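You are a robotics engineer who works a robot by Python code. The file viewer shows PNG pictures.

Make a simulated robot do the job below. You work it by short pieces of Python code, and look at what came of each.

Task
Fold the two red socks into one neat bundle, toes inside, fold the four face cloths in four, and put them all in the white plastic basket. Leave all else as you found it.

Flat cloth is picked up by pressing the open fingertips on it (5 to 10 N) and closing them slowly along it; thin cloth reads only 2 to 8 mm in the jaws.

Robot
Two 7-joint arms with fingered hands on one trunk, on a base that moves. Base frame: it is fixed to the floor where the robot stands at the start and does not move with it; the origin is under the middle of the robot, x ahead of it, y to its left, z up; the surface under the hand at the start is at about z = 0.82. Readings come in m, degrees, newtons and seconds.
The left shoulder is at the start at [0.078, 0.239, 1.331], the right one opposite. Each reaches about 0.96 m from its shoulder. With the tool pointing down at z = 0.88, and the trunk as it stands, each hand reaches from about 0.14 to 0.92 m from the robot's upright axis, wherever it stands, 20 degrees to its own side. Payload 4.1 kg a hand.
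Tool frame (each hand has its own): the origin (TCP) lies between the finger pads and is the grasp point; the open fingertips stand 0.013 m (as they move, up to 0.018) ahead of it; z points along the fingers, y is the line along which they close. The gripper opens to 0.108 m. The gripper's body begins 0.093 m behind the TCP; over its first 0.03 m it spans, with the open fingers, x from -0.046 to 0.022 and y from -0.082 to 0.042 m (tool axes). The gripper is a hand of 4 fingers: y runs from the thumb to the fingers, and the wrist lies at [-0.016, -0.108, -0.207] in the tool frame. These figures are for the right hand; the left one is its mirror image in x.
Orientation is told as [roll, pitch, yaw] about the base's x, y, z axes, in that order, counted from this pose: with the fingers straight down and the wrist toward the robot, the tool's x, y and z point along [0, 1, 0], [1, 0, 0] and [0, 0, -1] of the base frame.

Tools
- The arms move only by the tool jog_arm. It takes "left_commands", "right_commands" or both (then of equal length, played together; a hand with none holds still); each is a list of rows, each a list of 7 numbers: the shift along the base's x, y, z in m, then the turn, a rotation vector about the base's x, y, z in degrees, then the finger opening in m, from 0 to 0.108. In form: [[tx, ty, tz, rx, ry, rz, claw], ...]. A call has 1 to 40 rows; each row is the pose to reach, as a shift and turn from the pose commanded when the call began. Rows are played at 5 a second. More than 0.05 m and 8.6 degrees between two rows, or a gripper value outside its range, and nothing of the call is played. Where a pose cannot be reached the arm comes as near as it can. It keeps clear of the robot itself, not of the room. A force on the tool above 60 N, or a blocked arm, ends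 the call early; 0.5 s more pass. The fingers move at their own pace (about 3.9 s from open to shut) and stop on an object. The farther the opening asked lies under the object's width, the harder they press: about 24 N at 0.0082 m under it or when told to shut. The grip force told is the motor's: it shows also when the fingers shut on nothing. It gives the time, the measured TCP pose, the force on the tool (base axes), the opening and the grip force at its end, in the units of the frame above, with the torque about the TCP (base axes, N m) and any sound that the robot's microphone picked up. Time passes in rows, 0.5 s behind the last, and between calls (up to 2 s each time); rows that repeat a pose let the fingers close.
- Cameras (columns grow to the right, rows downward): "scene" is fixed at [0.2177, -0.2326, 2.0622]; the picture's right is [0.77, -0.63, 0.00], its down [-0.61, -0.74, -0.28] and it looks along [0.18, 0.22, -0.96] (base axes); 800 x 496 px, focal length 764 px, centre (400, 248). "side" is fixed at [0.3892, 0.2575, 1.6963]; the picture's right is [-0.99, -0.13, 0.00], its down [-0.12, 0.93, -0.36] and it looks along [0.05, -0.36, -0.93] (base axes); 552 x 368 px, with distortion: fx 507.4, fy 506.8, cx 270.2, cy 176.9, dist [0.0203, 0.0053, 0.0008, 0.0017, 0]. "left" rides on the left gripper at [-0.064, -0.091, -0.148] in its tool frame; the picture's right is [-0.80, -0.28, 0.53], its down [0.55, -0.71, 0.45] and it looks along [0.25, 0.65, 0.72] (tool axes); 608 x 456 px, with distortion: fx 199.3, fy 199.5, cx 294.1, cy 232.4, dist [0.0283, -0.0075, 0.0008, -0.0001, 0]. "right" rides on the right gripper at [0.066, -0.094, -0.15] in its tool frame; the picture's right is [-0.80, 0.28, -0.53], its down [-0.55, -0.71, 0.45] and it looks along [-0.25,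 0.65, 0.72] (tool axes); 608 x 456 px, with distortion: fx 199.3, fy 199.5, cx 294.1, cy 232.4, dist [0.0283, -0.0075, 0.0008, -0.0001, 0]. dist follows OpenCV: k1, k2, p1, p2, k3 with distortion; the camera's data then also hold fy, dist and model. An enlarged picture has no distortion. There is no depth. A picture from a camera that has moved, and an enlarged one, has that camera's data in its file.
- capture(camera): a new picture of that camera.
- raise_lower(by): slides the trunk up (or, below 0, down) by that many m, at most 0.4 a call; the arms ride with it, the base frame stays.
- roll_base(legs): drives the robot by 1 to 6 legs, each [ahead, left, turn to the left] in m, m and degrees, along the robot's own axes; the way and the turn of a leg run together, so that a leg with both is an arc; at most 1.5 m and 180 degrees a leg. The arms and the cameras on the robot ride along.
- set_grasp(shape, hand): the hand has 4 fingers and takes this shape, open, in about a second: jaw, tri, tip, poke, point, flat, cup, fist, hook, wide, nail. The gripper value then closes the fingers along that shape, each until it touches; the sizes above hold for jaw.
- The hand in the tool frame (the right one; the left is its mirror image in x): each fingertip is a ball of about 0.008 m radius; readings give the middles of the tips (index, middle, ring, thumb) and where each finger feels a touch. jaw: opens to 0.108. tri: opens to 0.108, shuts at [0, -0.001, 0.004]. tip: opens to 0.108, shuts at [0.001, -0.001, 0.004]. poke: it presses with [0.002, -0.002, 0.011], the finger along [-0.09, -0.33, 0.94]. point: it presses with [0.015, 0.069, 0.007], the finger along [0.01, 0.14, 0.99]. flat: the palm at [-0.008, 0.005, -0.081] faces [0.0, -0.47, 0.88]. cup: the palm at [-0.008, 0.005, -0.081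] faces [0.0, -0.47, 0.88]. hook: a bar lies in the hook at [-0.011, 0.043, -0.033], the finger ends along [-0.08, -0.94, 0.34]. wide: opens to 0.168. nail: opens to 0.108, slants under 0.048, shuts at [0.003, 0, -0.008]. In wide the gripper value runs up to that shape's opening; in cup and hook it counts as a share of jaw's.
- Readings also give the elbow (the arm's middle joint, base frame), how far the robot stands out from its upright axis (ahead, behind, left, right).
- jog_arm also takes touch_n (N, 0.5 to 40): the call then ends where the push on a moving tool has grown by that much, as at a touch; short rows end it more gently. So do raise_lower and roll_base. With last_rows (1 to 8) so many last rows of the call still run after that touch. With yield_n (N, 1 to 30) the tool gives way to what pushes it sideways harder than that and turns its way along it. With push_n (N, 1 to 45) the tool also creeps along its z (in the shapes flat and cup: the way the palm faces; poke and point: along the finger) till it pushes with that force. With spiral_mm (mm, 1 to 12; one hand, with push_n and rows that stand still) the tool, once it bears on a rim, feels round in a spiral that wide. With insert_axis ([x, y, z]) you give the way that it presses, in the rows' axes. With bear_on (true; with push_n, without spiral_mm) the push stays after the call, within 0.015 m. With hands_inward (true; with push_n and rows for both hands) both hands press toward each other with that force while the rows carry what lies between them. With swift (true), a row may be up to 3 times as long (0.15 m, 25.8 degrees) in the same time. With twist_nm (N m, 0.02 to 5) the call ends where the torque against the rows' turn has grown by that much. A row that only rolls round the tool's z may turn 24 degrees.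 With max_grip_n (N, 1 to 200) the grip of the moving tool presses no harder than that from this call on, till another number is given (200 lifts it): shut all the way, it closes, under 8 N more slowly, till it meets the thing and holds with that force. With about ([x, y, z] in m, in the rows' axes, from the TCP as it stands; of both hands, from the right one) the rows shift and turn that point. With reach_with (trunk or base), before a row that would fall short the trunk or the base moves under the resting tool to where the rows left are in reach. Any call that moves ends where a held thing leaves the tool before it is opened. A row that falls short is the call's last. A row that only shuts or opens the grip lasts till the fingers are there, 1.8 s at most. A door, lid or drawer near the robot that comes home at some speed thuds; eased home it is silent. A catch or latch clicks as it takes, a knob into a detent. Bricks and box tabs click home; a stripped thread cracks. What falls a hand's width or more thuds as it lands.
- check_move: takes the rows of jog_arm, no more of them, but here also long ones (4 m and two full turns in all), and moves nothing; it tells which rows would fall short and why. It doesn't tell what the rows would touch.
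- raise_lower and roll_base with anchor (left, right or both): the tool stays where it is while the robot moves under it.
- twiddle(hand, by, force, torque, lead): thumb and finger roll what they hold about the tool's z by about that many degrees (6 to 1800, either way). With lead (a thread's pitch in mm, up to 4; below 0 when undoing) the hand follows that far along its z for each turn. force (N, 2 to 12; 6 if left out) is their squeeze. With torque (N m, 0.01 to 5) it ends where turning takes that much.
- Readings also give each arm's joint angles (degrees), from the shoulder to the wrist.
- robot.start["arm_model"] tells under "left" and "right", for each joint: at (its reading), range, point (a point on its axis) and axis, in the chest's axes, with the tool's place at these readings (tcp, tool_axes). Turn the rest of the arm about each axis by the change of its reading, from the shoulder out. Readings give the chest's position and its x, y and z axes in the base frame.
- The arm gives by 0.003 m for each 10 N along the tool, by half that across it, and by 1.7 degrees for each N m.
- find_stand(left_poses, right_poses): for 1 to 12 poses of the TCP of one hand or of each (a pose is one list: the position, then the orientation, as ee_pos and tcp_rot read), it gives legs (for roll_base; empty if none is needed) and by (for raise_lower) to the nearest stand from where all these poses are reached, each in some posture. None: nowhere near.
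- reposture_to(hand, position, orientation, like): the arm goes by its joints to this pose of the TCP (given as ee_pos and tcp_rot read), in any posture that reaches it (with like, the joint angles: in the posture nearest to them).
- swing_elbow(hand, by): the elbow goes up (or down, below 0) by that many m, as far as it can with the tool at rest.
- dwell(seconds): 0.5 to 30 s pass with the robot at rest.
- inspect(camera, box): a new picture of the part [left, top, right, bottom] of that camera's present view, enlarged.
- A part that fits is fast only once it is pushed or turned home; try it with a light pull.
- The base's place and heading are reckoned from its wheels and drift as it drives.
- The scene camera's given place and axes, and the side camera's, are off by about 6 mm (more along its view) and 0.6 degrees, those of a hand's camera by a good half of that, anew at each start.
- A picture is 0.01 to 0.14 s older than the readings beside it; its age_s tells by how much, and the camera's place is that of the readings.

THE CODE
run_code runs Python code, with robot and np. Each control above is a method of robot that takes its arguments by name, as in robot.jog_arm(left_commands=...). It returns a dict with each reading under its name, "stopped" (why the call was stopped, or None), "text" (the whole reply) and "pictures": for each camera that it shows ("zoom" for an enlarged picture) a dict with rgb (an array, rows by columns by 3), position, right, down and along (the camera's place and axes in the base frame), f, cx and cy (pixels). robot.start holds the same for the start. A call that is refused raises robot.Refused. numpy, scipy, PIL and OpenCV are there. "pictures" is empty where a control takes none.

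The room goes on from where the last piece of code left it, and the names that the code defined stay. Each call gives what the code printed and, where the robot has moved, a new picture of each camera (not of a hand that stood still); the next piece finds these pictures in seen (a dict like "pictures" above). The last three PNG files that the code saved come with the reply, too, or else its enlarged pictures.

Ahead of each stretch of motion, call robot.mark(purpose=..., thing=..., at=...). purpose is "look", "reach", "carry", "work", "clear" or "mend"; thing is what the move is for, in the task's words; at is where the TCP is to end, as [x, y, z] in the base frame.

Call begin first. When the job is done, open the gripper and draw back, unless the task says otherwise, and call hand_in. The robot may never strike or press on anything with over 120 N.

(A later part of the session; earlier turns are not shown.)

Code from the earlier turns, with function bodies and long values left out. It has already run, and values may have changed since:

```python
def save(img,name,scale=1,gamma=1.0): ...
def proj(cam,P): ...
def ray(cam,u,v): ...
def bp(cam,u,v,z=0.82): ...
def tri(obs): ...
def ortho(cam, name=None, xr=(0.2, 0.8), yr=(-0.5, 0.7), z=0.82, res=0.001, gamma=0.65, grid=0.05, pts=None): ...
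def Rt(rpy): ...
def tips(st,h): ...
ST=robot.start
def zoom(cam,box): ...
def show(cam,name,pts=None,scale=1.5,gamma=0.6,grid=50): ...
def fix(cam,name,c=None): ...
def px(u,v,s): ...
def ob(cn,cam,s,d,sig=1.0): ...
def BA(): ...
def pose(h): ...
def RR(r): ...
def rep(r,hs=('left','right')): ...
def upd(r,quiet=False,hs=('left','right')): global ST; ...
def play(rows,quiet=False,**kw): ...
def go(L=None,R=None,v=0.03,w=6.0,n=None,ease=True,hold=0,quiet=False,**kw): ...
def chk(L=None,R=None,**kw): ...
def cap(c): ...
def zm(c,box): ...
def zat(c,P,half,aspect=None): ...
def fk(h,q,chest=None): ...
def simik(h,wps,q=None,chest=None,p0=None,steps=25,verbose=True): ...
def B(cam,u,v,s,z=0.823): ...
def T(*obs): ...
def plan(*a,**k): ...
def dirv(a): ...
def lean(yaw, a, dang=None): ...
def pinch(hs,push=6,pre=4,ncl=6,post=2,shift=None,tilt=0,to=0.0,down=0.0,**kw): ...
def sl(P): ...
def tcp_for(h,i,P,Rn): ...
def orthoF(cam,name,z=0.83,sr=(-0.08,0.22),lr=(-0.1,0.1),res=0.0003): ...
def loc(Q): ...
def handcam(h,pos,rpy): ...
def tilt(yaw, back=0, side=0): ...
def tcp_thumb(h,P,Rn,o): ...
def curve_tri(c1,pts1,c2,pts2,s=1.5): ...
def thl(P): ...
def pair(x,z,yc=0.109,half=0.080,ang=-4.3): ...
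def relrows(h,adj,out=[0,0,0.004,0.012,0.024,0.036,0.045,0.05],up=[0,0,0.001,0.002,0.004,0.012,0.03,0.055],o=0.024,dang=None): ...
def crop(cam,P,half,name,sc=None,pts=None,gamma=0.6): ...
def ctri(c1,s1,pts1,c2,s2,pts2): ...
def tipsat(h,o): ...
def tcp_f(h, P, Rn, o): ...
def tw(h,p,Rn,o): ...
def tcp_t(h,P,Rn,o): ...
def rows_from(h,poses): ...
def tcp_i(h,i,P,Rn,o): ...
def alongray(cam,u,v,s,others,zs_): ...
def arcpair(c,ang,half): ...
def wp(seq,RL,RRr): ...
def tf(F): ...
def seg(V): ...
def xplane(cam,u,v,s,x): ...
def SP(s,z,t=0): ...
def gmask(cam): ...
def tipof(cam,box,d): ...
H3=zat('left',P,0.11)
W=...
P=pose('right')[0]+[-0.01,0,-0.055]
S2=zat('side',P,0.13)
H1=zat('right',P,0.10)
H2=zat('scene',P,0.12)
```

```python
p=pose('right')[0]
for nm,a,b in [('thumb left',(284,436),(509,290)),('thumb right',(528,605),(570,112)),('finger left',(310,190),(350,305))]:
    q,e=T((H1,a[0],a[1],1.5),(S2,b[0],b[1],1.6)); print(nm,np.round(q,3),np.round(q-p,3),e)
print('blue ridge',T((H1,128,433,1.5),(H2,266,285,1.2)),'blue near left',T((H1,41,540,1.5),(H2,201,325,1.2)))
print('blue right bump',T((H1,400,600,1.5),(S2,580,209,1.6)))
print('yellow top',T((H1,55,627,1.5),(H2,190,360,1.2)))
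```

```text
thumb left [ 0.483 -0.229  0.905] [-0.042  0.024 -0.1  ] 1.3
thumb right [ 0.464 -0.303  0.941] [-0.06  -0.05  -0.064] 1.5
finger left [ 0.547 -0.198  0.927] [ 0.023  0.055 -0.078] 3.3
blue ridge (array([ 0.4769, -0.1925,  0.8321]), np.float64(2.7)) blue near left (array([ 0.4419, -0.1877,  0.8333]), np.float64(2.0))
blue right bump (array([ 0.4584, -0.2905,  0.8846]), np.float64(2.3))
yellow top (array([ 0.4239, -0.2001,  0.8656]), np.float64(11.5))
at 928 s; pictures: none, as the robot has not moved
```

```python
robot.mark(purpose='carry',thing='green face cloth',at=[0.487,-0.248,0.882])
W=[((0.575,-0.247,1.0),lean(-2,-12),0),((0.625,-0.243,0.975),lean(-3,-26),0),((0.628,-0.243,0.952),lean(-3,-30),0)]
chk(R=W)
r=go(R=W,v=0.014,w=4)
Rb=zat('right',(0.62,-0.25,0.91),0.11); show(Rb,'a.png',scale=1.5)
S1=zat('side',(0.60,-0.25,0.92),0.13); show(S1,'c.png',scale=1.6)
```

```text
7 rows
every row is in reach
right fingertips at the last pose, as now bent (base frame): [[0.642, -0.234, 0.956], [0.642, -0.252, 0.956], [0.637, -0.271, 0.958], [0.621, -0.241, 0.946]]
t 930.5 stopped: None
  right [0.6278, -0.2419, 0.9526] [0.1, -30.2, -2.8] F [-0.4, 1.0, 0.1] w 0.0115 g 14.2 q [58.2, 53.1, -116.5, 100.7, -27.3, -69.6, 138.7]
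  | right joints allow a turn about the tool's z of: [170.0, -100.0]
at 931 s; pictures: scene, right, side, a.png, c.png
```

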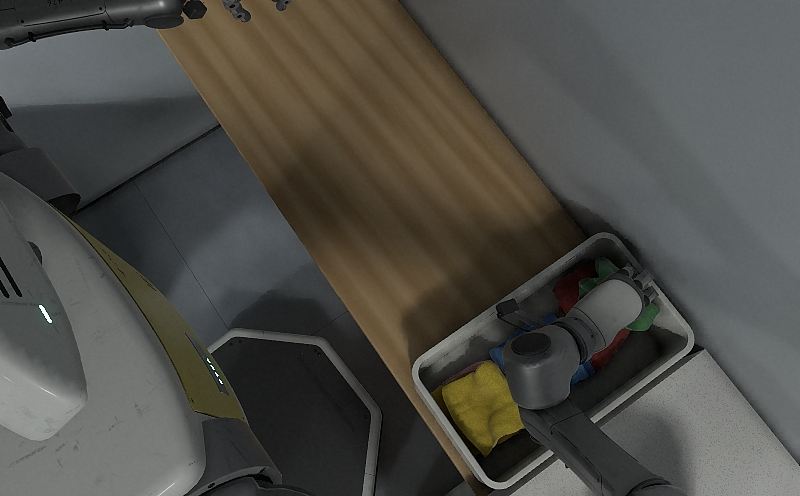

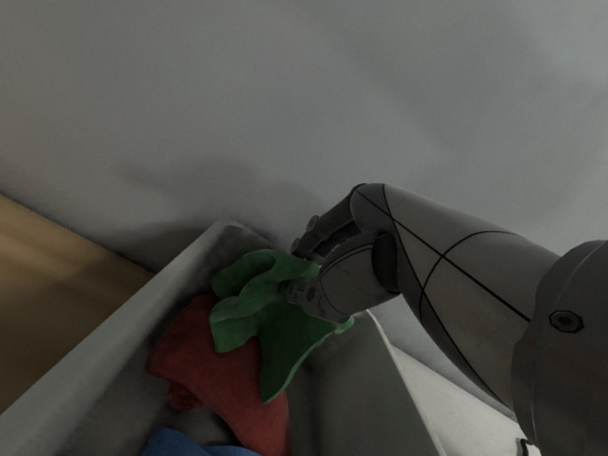

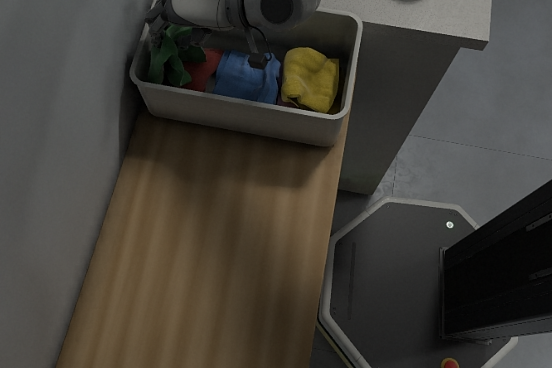

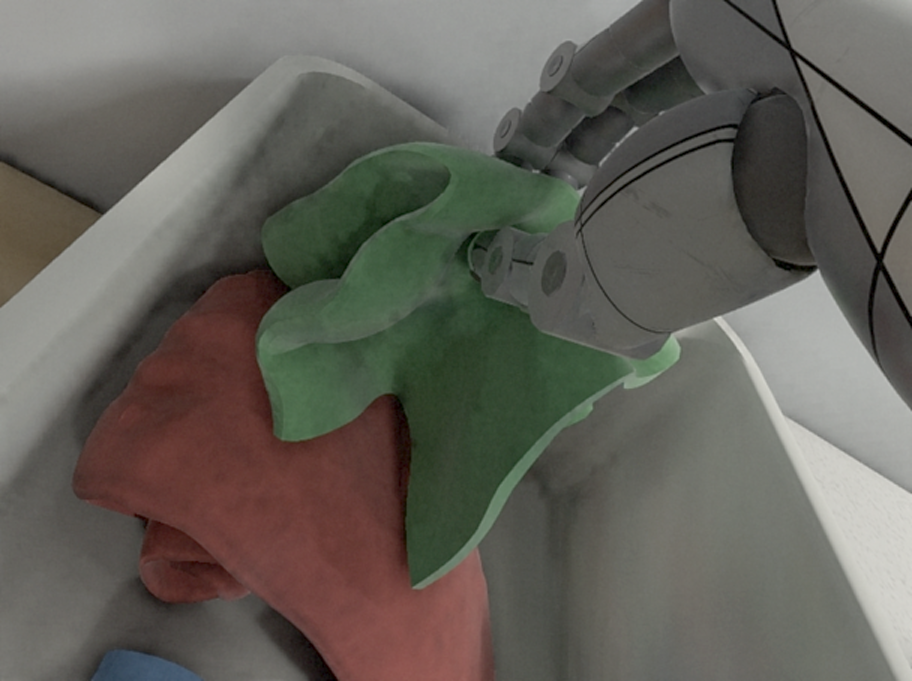

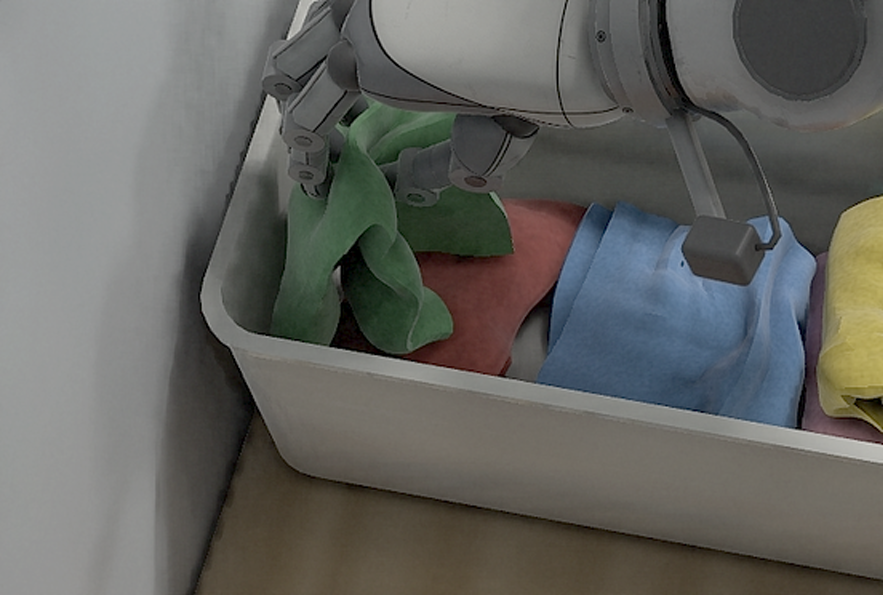

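```python
p=pose('right')[0]
for nm,a,b in [('thumb left',(280,440),(452,332)),('left bend',(263,350),(408,350)),('thumb right',(415,587),(513,254))]:
    q,e=T((Rb,a[0],a[1],1.5),(S1,b[0],b[1],1.6)); print(nm,np.round(q,3),np.round(q-p,3),e)
```

```text
thumb left [ 0.594 -0.214  0.879] [-0.034  0.028 -0.073] 0.1
left bend [ 0.61  -0.198  0.887] [-0.018  0.043 -0.065] 1.6
thumb right [ 0.576 -0.265  0.87 ] [-0.052 -0.023 -0.082] 1.6
at 931 s; pictures: none, as the robot has not moved
```

```python
robot.mark(purpose='carry',thing='green face cloth',at=[0.54,-0.25,0.885])
W=[((0.615,-0.243,0.985),lean(-2,-20),0),((0.55,-0.247,1.0),lean(-1,4),0),((0.49,-0.25,0.99),lean(0,24),0),((0.475,-0.25,0.972),lean(0,30),0)]
chk(R=W)
r=go(R=W,v=0.016,w=5)
Rb=zat('right',(0.46,-0.25,0.92),0.11); show(Rb,'a.png',scale=1.5)
S1=zat('side',(0.47,-0.25,0.92),0.13); show(S1,'c.png',scale=1.6)
C1=zat('scene',(0.47,-0.25,0.92),0.12); show(C1,'b.png',scale=1.2)
```

```text
12 rows
every row is in reach
right fingertips at the last pose, as now bent (base frame): [[0.486, -0.241, 0.961], [0.487, -0.259, 0.961], [0.485, -0.278, 0.966], [0.467, -0.249, 0.975]]
t 933.9 stopped: None
  right [0.475, -0.2504, 0.9725] [0.3, 29.8, 0.1] F [-0.7, -0.9, 0.2] w 0.0066 g 14.4 q [82.0, 61.2, -125.1, 122.2, 50.3, -43.0, 95.5]
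  | right joints allow a turn about the tool's z of: [150.0, -30.0]
at 934 s; pictures: scene, right, side, a.png, c.png, b.png
```

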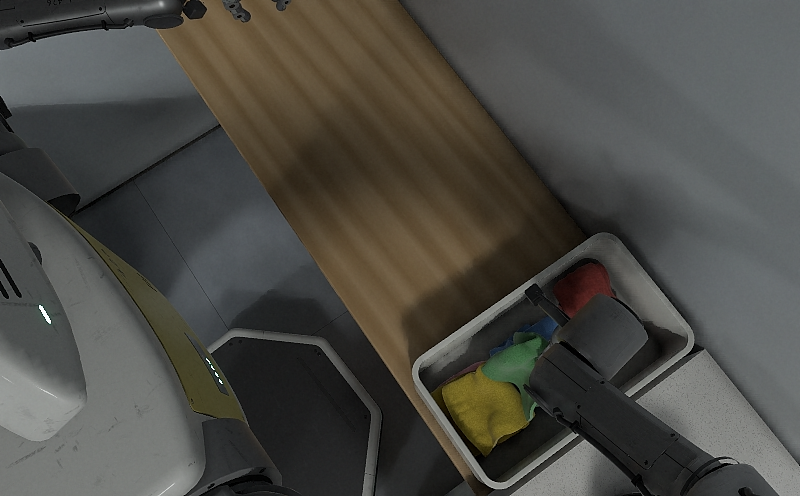

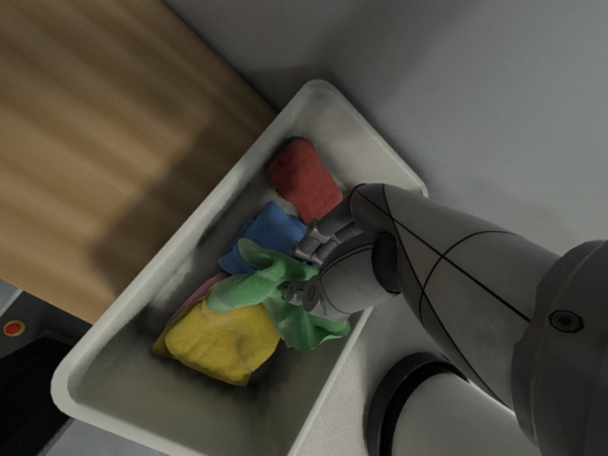

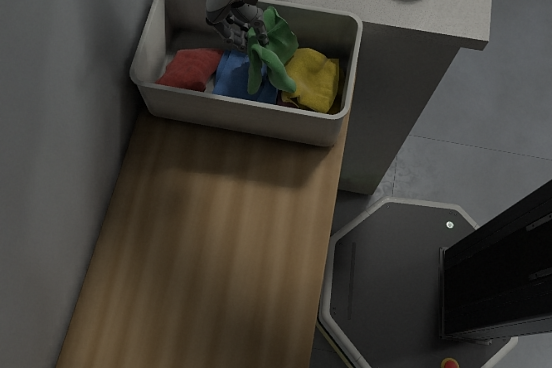

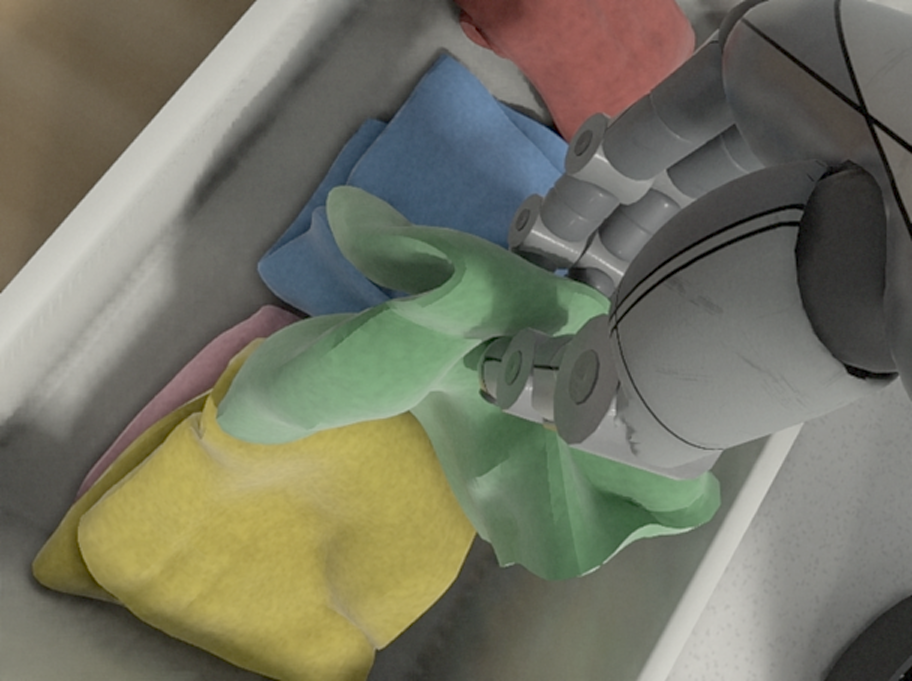

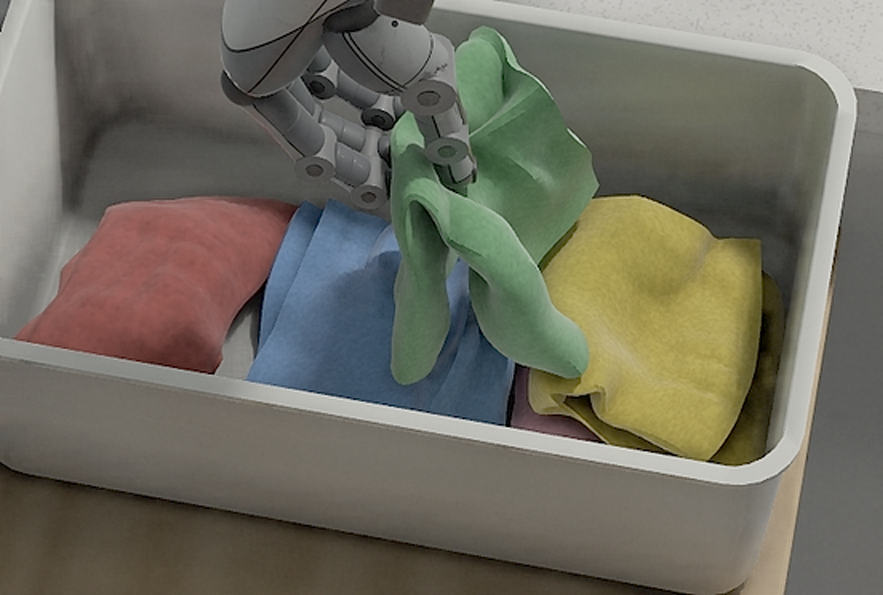

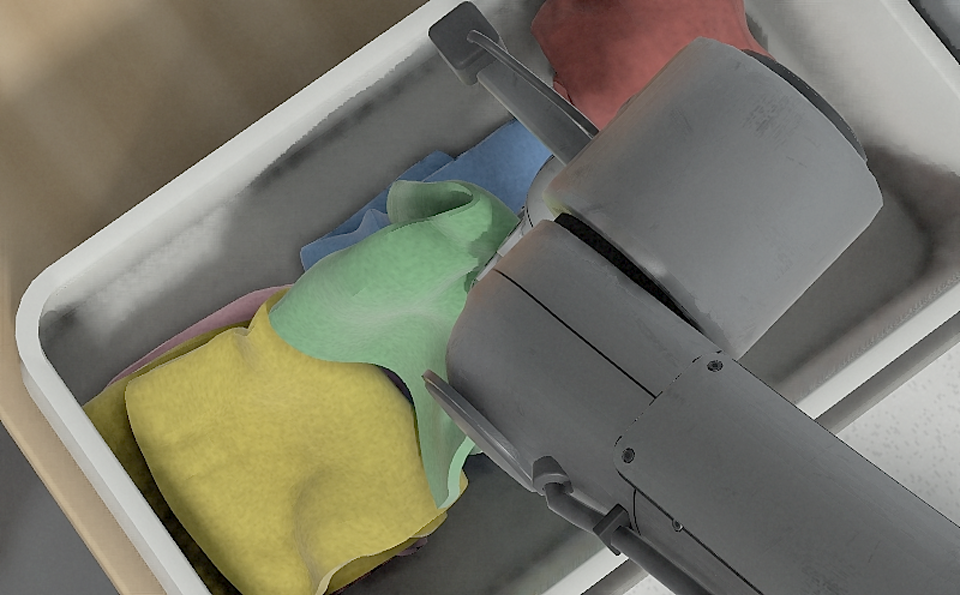

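```python
p=pose('right')[0]
for nm,obs in [('finger left',[(Rb,335,192,1.5),(S1,403,382,1.6),(C1,393,186,1.2)]),('thumb left',[(Rb,219,425,1.5),(S1,586,370,1.6),(C1,271,318,1.2)]),('thumb right',[(Rb,505,565,1.5),(S1,598,192,1.6),(C1,443,507,1.2)]),('fin right',[(Rb,712,510,1.5),(S1,485,28,1.6)])]:
    q,e=T(*obs); print(nm,np.round(q,3),np.round(q-p,3),e)
Lz=zat('left',(0.47,-0.25,0.95),0.1) if False else None
print(tips(ST,'right'))
```

```text
finger left [ 0.48  -0.194  0.892] [ 0.005  0.057 -0.081] 3.4
thumb left [ 0.401 -0.203  0.903] [-0.074  0.047 -0.07 ] 2.6
thumb right [ 0.405 -0.305  0.902] [-0.07  -0.054 -0.071] 10.4
fin right [ 0.46  -0.321  0.975] [-0.015 -0.07   0.002] 2.9
[[ 0.4828 -0.2429  0.9634]
 [ 0.4834 -0.2608  0.964 ]
 [ 0.4803 -0.2774  0.968 ]
 [ 0.4635 -0.2495  0.9752]]
at 934 s; pictures: none, as the robot has not moved
```

```python
W=[((0.469,-0.256,0.948),lean(0,32),0),((0.472,-0.257,0.931),lean(0,33),0),((0.490,-0.257,0.917),lean(0,33),0),((0.508,-0.257,0.904),lean(0,32),0)]
r=go(R=W,v=0.008,w=3)
Rb=zat('right',(0.47,-0.25,0.88),0.10); show(Rb,'a.png',scale=1.5)
S1=zat('side',(0.48,-0.25,0.89),0.12); show(S1,'c.png',scale=1.6)
C1=zat('scene',(0.47,-0.25,0.89),0.11); show(C1,'b.png',scale=1.2)
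```

```text
t 937.4 stopped: None
  right [0.5087, -0.2574, 0.9034] [-0.6, 32.2, -0.3] F [-3.2, -0.7, 0.2] w 0.0056 g 14.6 q [75.5, 53.9, -122.3, 107.9, 57.6, -39.5, 87.0]
  | right joints allow a turn about the tool's z of: [150.0, -20.0]
at 937 s; pictures: scene, right, side, a.png, c.png, b.png
```

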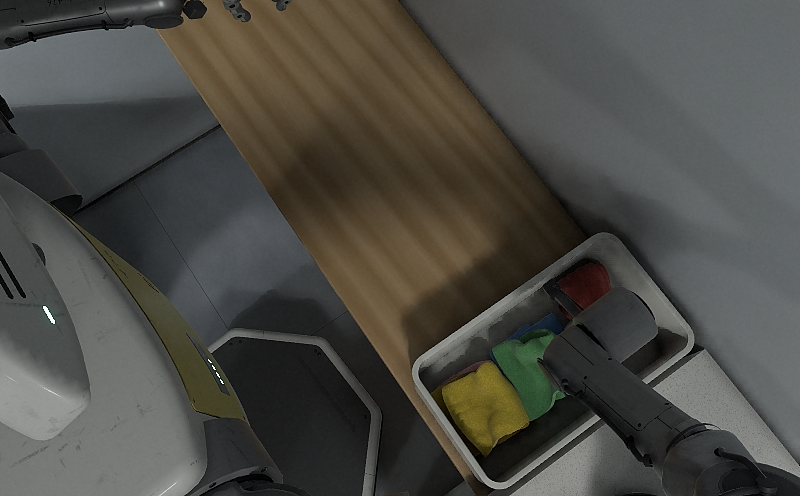

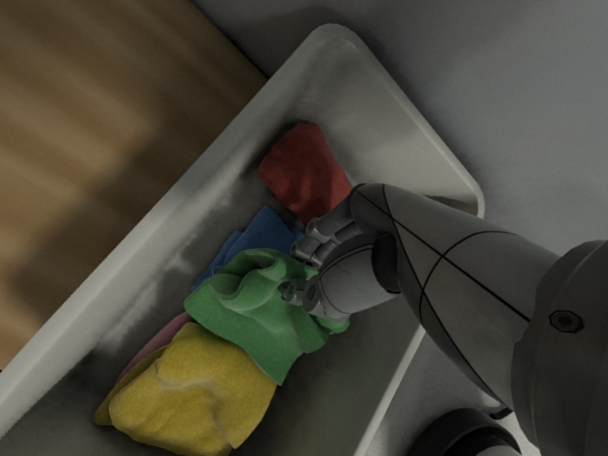

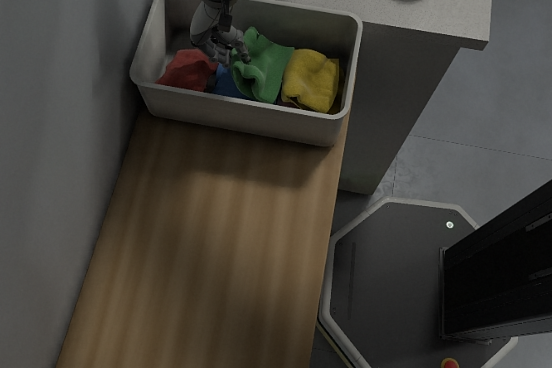

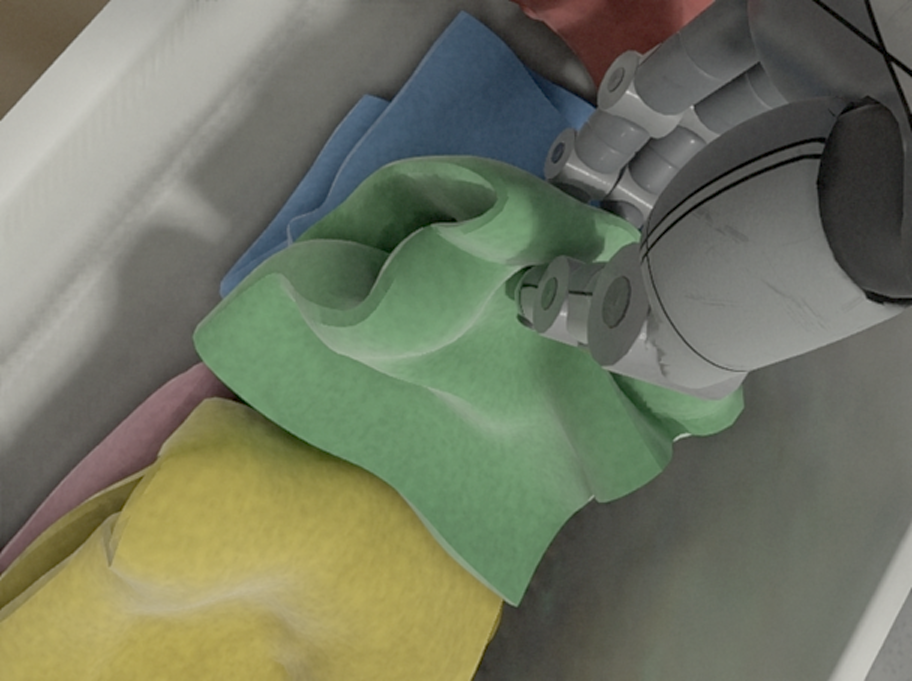

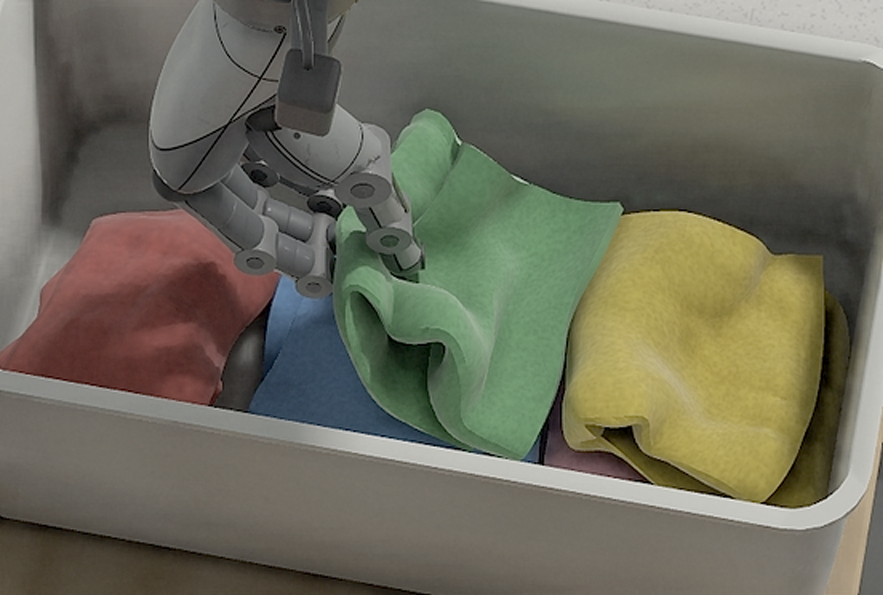

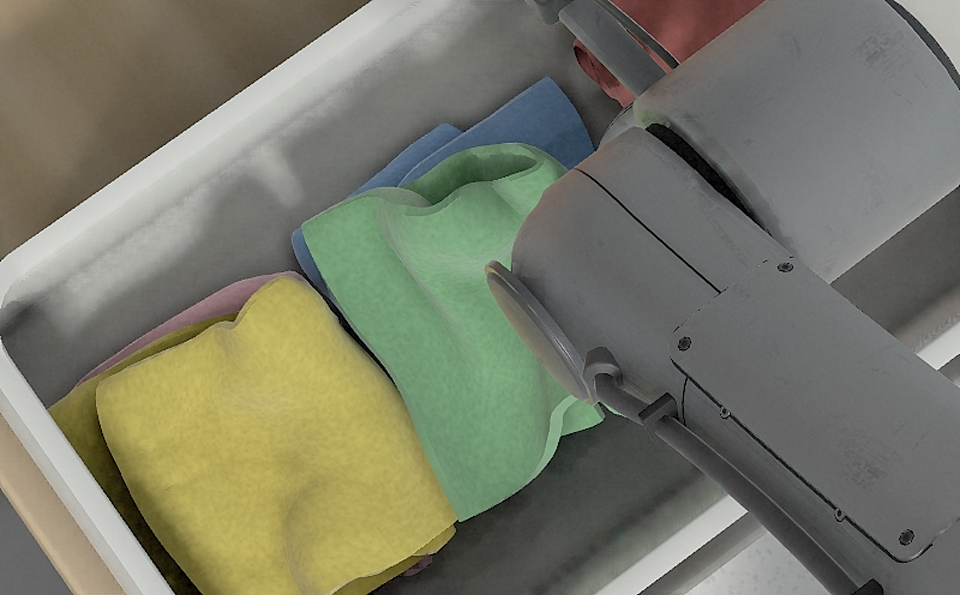

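```python
W=[((0.527,-0.256,0.889),lean(1,30),0),((0.541,-0.255,0.875),lean(2,26),0)]
r=go(R=W,v=0.007,w=3)
Rb=zat('right',(0.50,-0.25,0.87),0.10); show(Rb,'a.png',scale=1.5)
S1=zat('side',(0.50,-0.25,0.88),0.11); show(S1,'c.png',scale=1.6)
C1=zat('scene',(0.49,-0.25,0.88),0.10); show(C1,'b.png',scale=1.2)
```

```text
t 939.5 stopped: None
  right [0.5404, -0.2547, 0.8754] [0.4, 26.1, 2.1] F [-2.6, -2.3, 1.4] w 0.0053 g 13.9 q [70.2, 52.1, -119.4, 101.7, 48.0, -37.0, 89.1]
  | right joints allow a turn about the tool's z of: [140.0, -30.0]
at 940 s; pictures: scene, right, side, a.png, c.png, b.png
```

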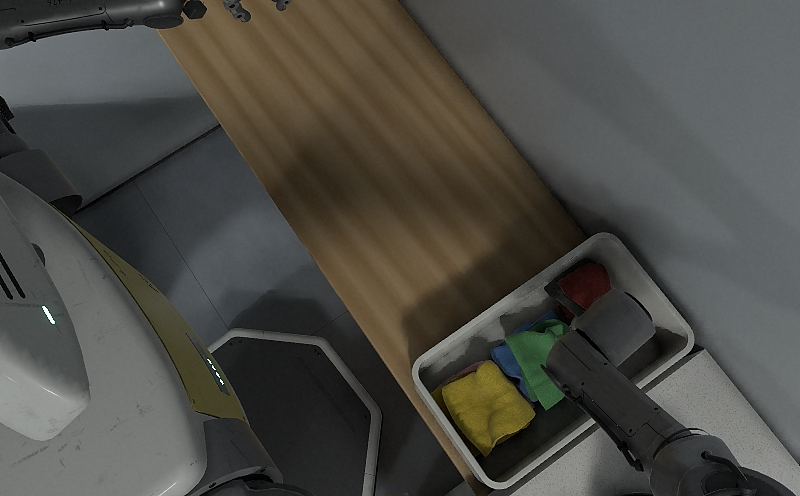

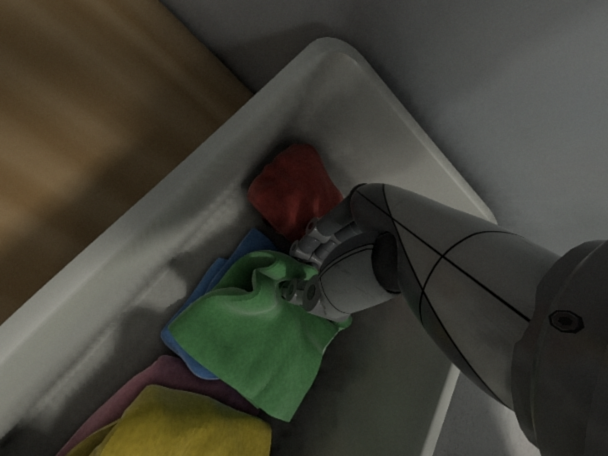

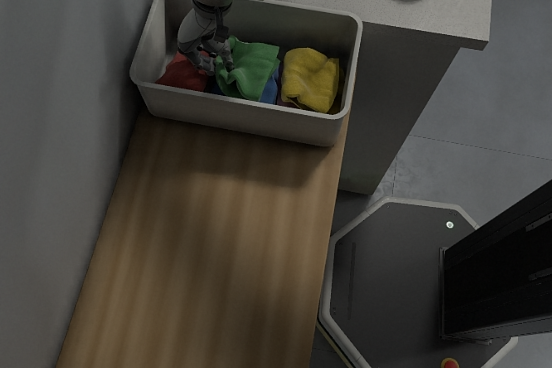

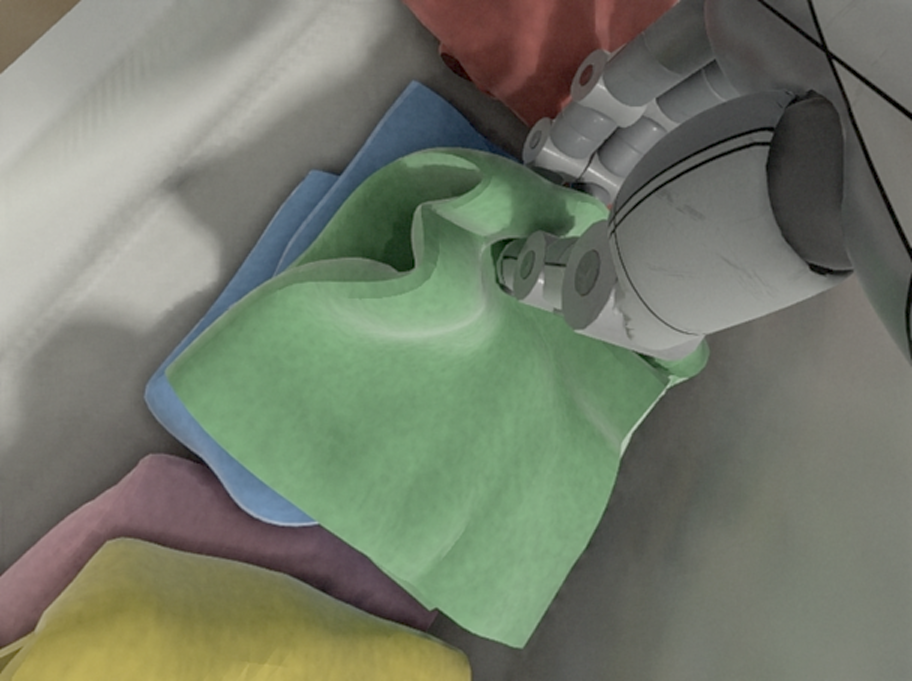

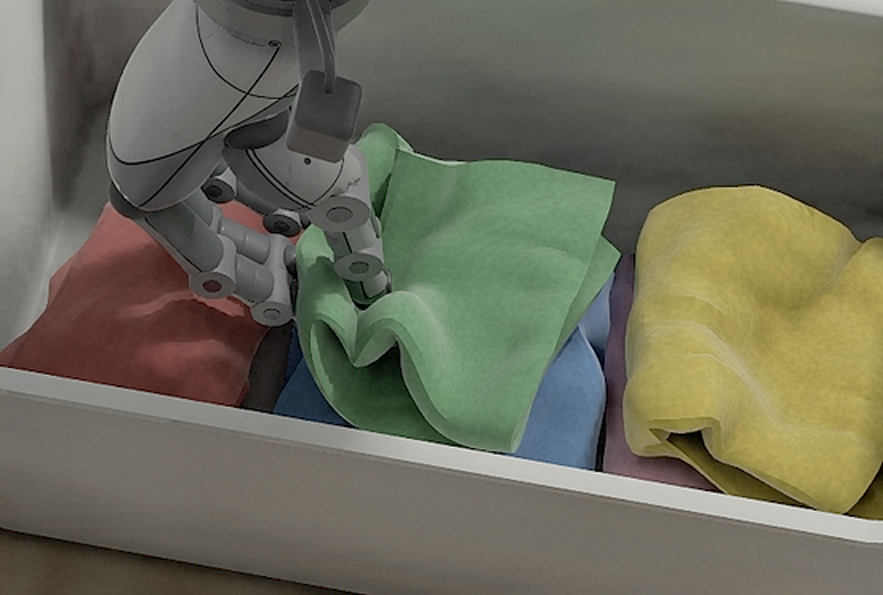

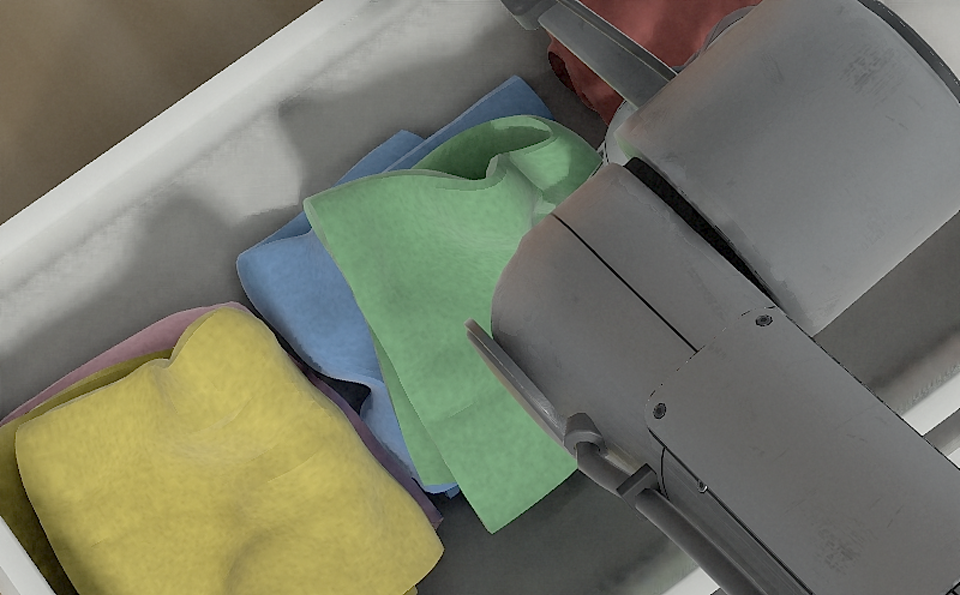

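```python
for nm,obs in [('up right',[(Rb,523,648,1.5),(S1,614,181,1.6),(C1,492,533,1.2)]),('2nd right',[(Rb,432,610,1.5),(S1,620,253,1.6),(C1,425,487,1.2)]),('up left',[(Rb,165,378,1.5),(S1,517,450,1.6),(C1,303,200,1.2)]),('fin right',[(Rb,707,360,1.5),(S1,378,123,1.6)]),('fin left',[(Rb,480,175,1.5),(S1,320,320,1.6),(C1,550,128,1.2)]),('low left edge',[(Rb,330,215,1.5),(C1,440,148,1.2)])]:
    q,e=T(*obs); print(nm,np.round(q,3),e)
print(tips(ST,'right'))
Cz=zat('scene',(0.46,-0.30,0.865),0.045); show(Cz,'a.png',scale=1.2,gamma=0.45)
Rz=zat('right',(0.50,-0.21,0.865),0.05); show(Rz,'b.png',scale=1.5,gamma=0.45)
```

```text
up right [ 0.442 -0.311  0.875] 2.1
2nd right [ 0.437 -0.286  0.865] 1.8
up left [ 0.464 -0.189  0.881] 3.5
fin right [ 0.536 -0.329  0.871] 0.8
fin left [ 0.541 -0.222  0.9  ] 2.1
low left edge [ 0.514 -0.201  0.874] 5.0
[[ 0.5485 -0.2469  0.8668]
 [ 0.5489 -0.2646  0.8671]
 [ 0.5469 -0.2815  0.8712]
 [ 0.5287 -0.2542  0.8773]]
at 940 s; pictures: a.png, b.png
```

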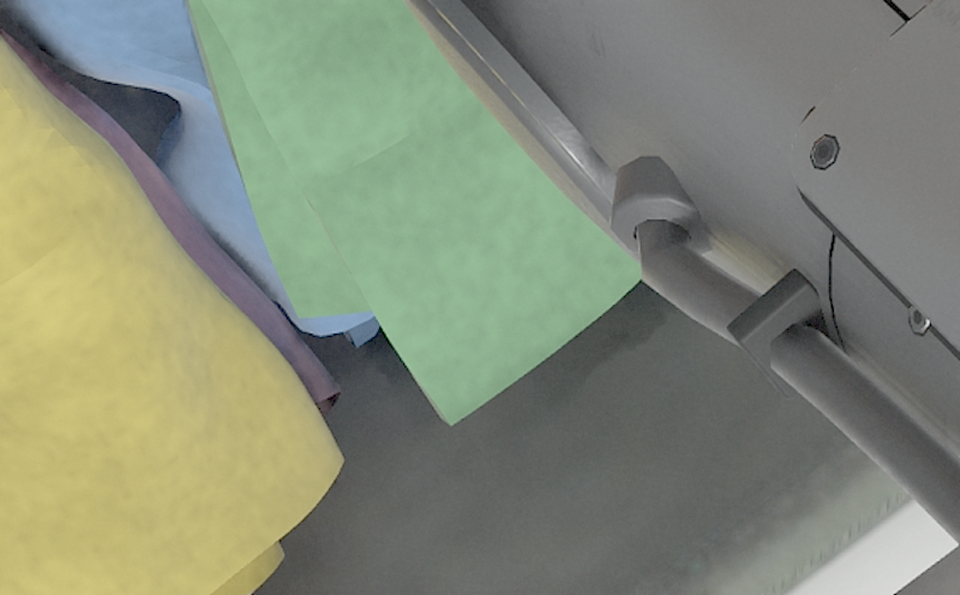

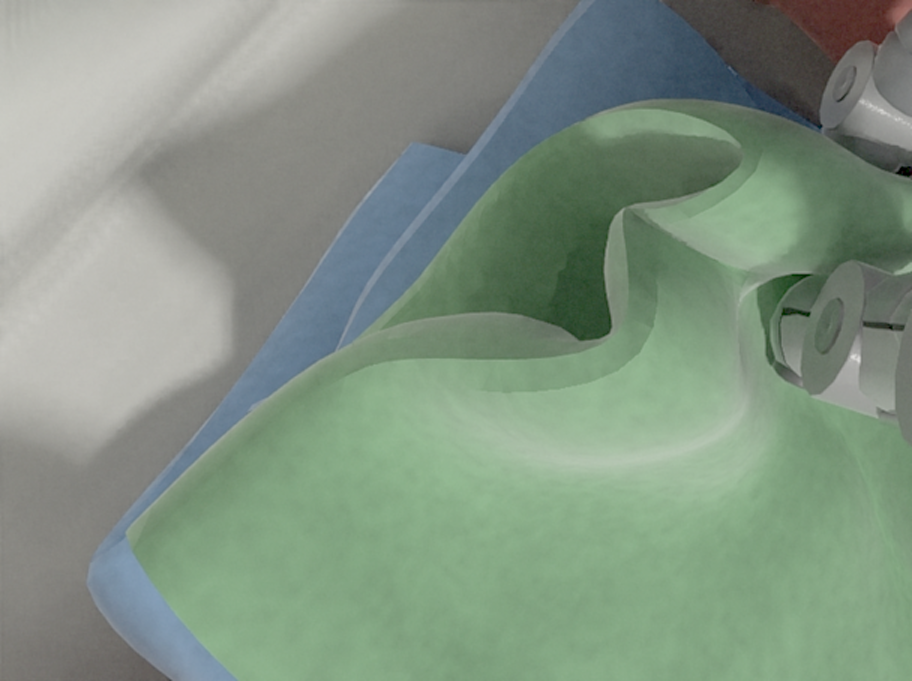

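```python
robot.mark(purpose='clear',thing='green face cloth',at=[0.59,-0.248,0.90])
seq=[(0.529,0.877,22,0.012),(0.530,0.877,17,0.018),(0.532,0.8765,11,0.024),(0.534,0.876,5,0.028),(0.538,0.876,0,0.028),(0.544,0.876,-4,0.028),(0.551,0.877,-8,0.028),(0.558,0.878,-11,0.028),(0.565,0.881,-13,0.028),(0.570,0.886,-14,0.028),(0.572,0.896,-14,0.028)]
ys=np.linspace(-0.254,-0.246,len(seq))
poses=[(tcp_t('right',(x,y,z),lean(2,a),o),lean(2,a),o) for (x,z,a,o),y in zip(seq,ys)]
rows=rows_from('right',poses); print(np.round(rows,3))
r=play({'right':rows},max_grip_n=200)
Rb=zat('right',(0.52,-0.25,0.87),0.10); show(Rb,'a.png',scale=1.5)
S1=zat('side',(0.52,-0.25,0.88),0.11); show(S1,'c.png',scale=1.6)
C1=zat('scene',(0.51,-0.25,0.88),0.10); show(C1,'b.png',scale=1.2)
```

```text
[[  0.003   0.003  -0.002  -0.218  -4.11    0.063   0.012]
 [  0.008   0.004  -0.001  -0.047  -9.107   0.047   0.018]
 [  0.013   0.005  -0.      0.16  -15.104   0.028   0.024]
 [  0.017   0.006   0.001   0.367 -21.1     0.009   0.028]
 [  0.021   0.007   0.003   0.541 -26.097  -0.007   0.028]
 [  0.026   0.007   0.005   0.68  -30.095  -0.02    0.028]
 [  0.033   0.008   0.007   0.819 -34.092  -0.033   0.028]
 [  0.04    0.009   0.01    0.924 -37.091  -0.043   0.028]
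 [  0.046   0.01    0.013   0.994 -39.089  -0.05    0.028]
 [  0.051   0.011   0.019   1.029 -40.089  -0.053   0.028]
 [  0.053   0.011   0.029   1.029 -40.089  -0.053   0.028]]
t 942.5 stopped: None
  right [0.5938, -0.2432, 0.9037] [-0.2, -14.3, 2.0] F [0.6, 0.7, -1.3] w 0.0276 g 0.0 q [47.4, 56.4, -101.2, 101.7, -17.9, -53.1, 119.4]
  | right joints allow a turn about the tool's z of: [110.0, -340.0]
at 943 s; pictures: scene, right, side, a.png, c.png, b.png
```

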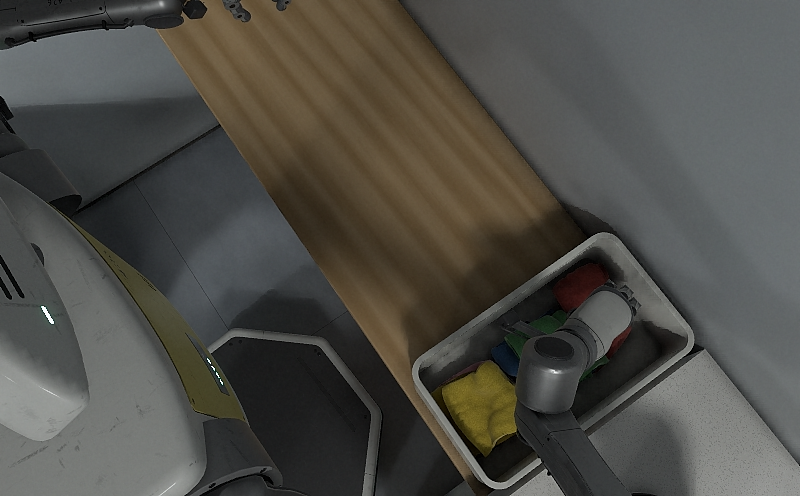

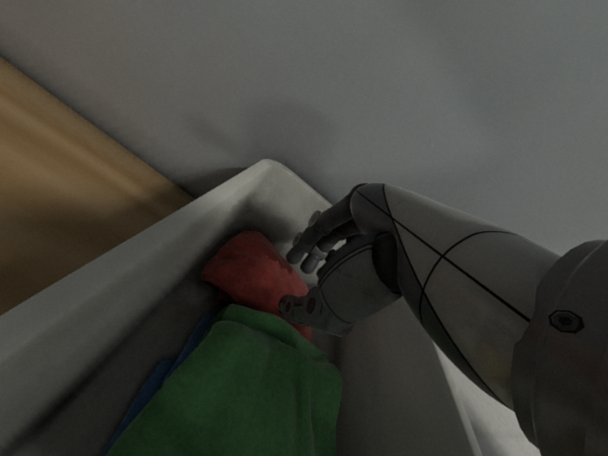

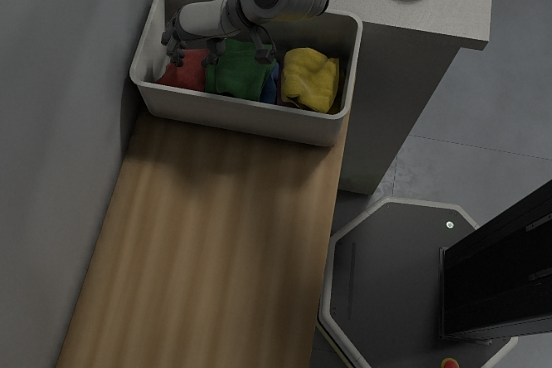

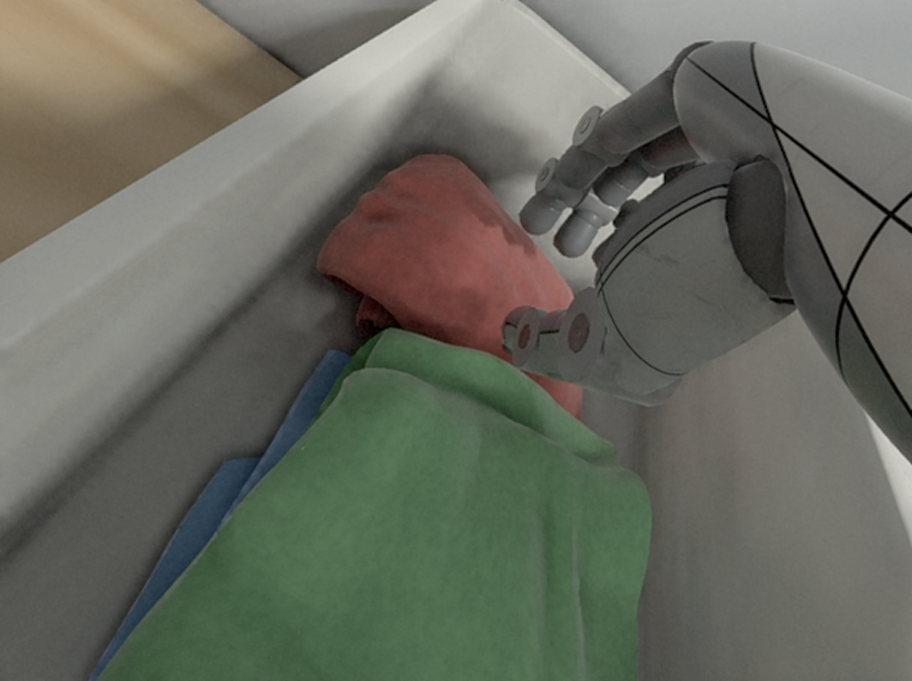

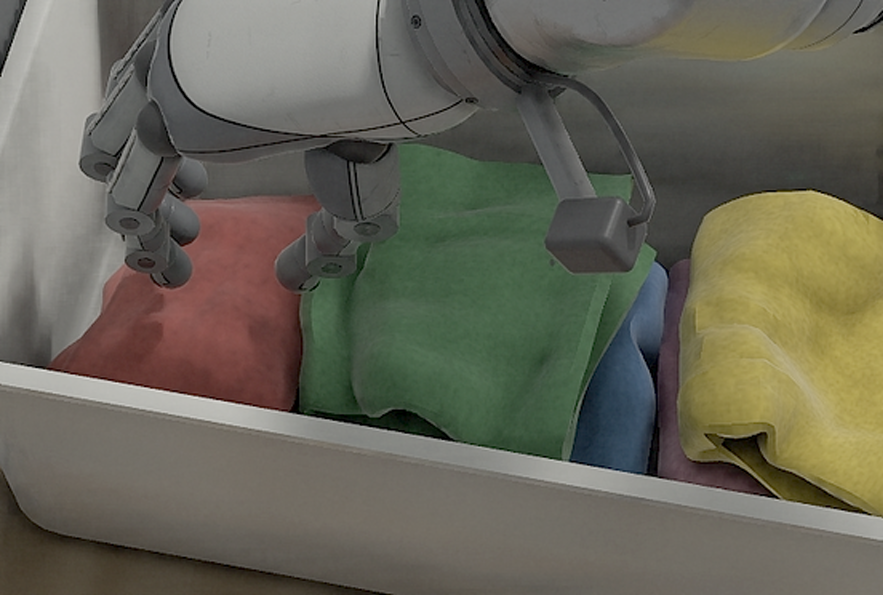

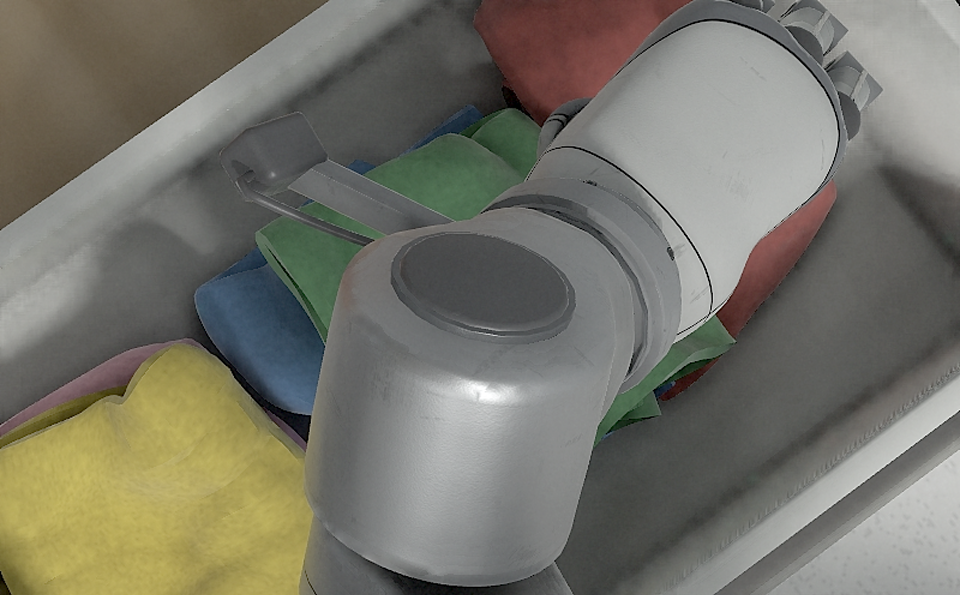

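```python
robot.mark(purpose='clear',thing='green face cloth',at=[0.50,-0.10,1.08])
W=[((0.59,-0.24,0.96),lean(2,-8),0.03),((0.56,-0.19,1.04),lean(3,0),0.04),((0.50,-0.10,1.08),lean(5,4),0.05)]
r=go(R=W,v=0.022,w=4)
Rb=zat('right',(0.49,-0.25,0.86),0.17); show(Rb,'a.png',scale=1.5)
S1=zat('side',(0.49,-0.25,0.87),0.18); show(S1,'c.png',scale=1.6)
C1=zat('scene',(0.49,-0.25,0.87),0.19); show(C1,'b.png',scale=1.2)
```

```text
t 945.7 stopped: None
  right [0.5005, -0.0996, 1.0804] [-0.2, 4.0, 4.8] F [0.1, -0.3, -0.4] w 0.0479 g 0.2 q [76.0, 52.7, -103.3, 137.3, 28.4, -77.1, 111.0]
  | right joints allow a turn about the tool's z of: [70.0, -360.0]
at 946 s; pictures: scene, right, side, a.png, c.png, b.png
```

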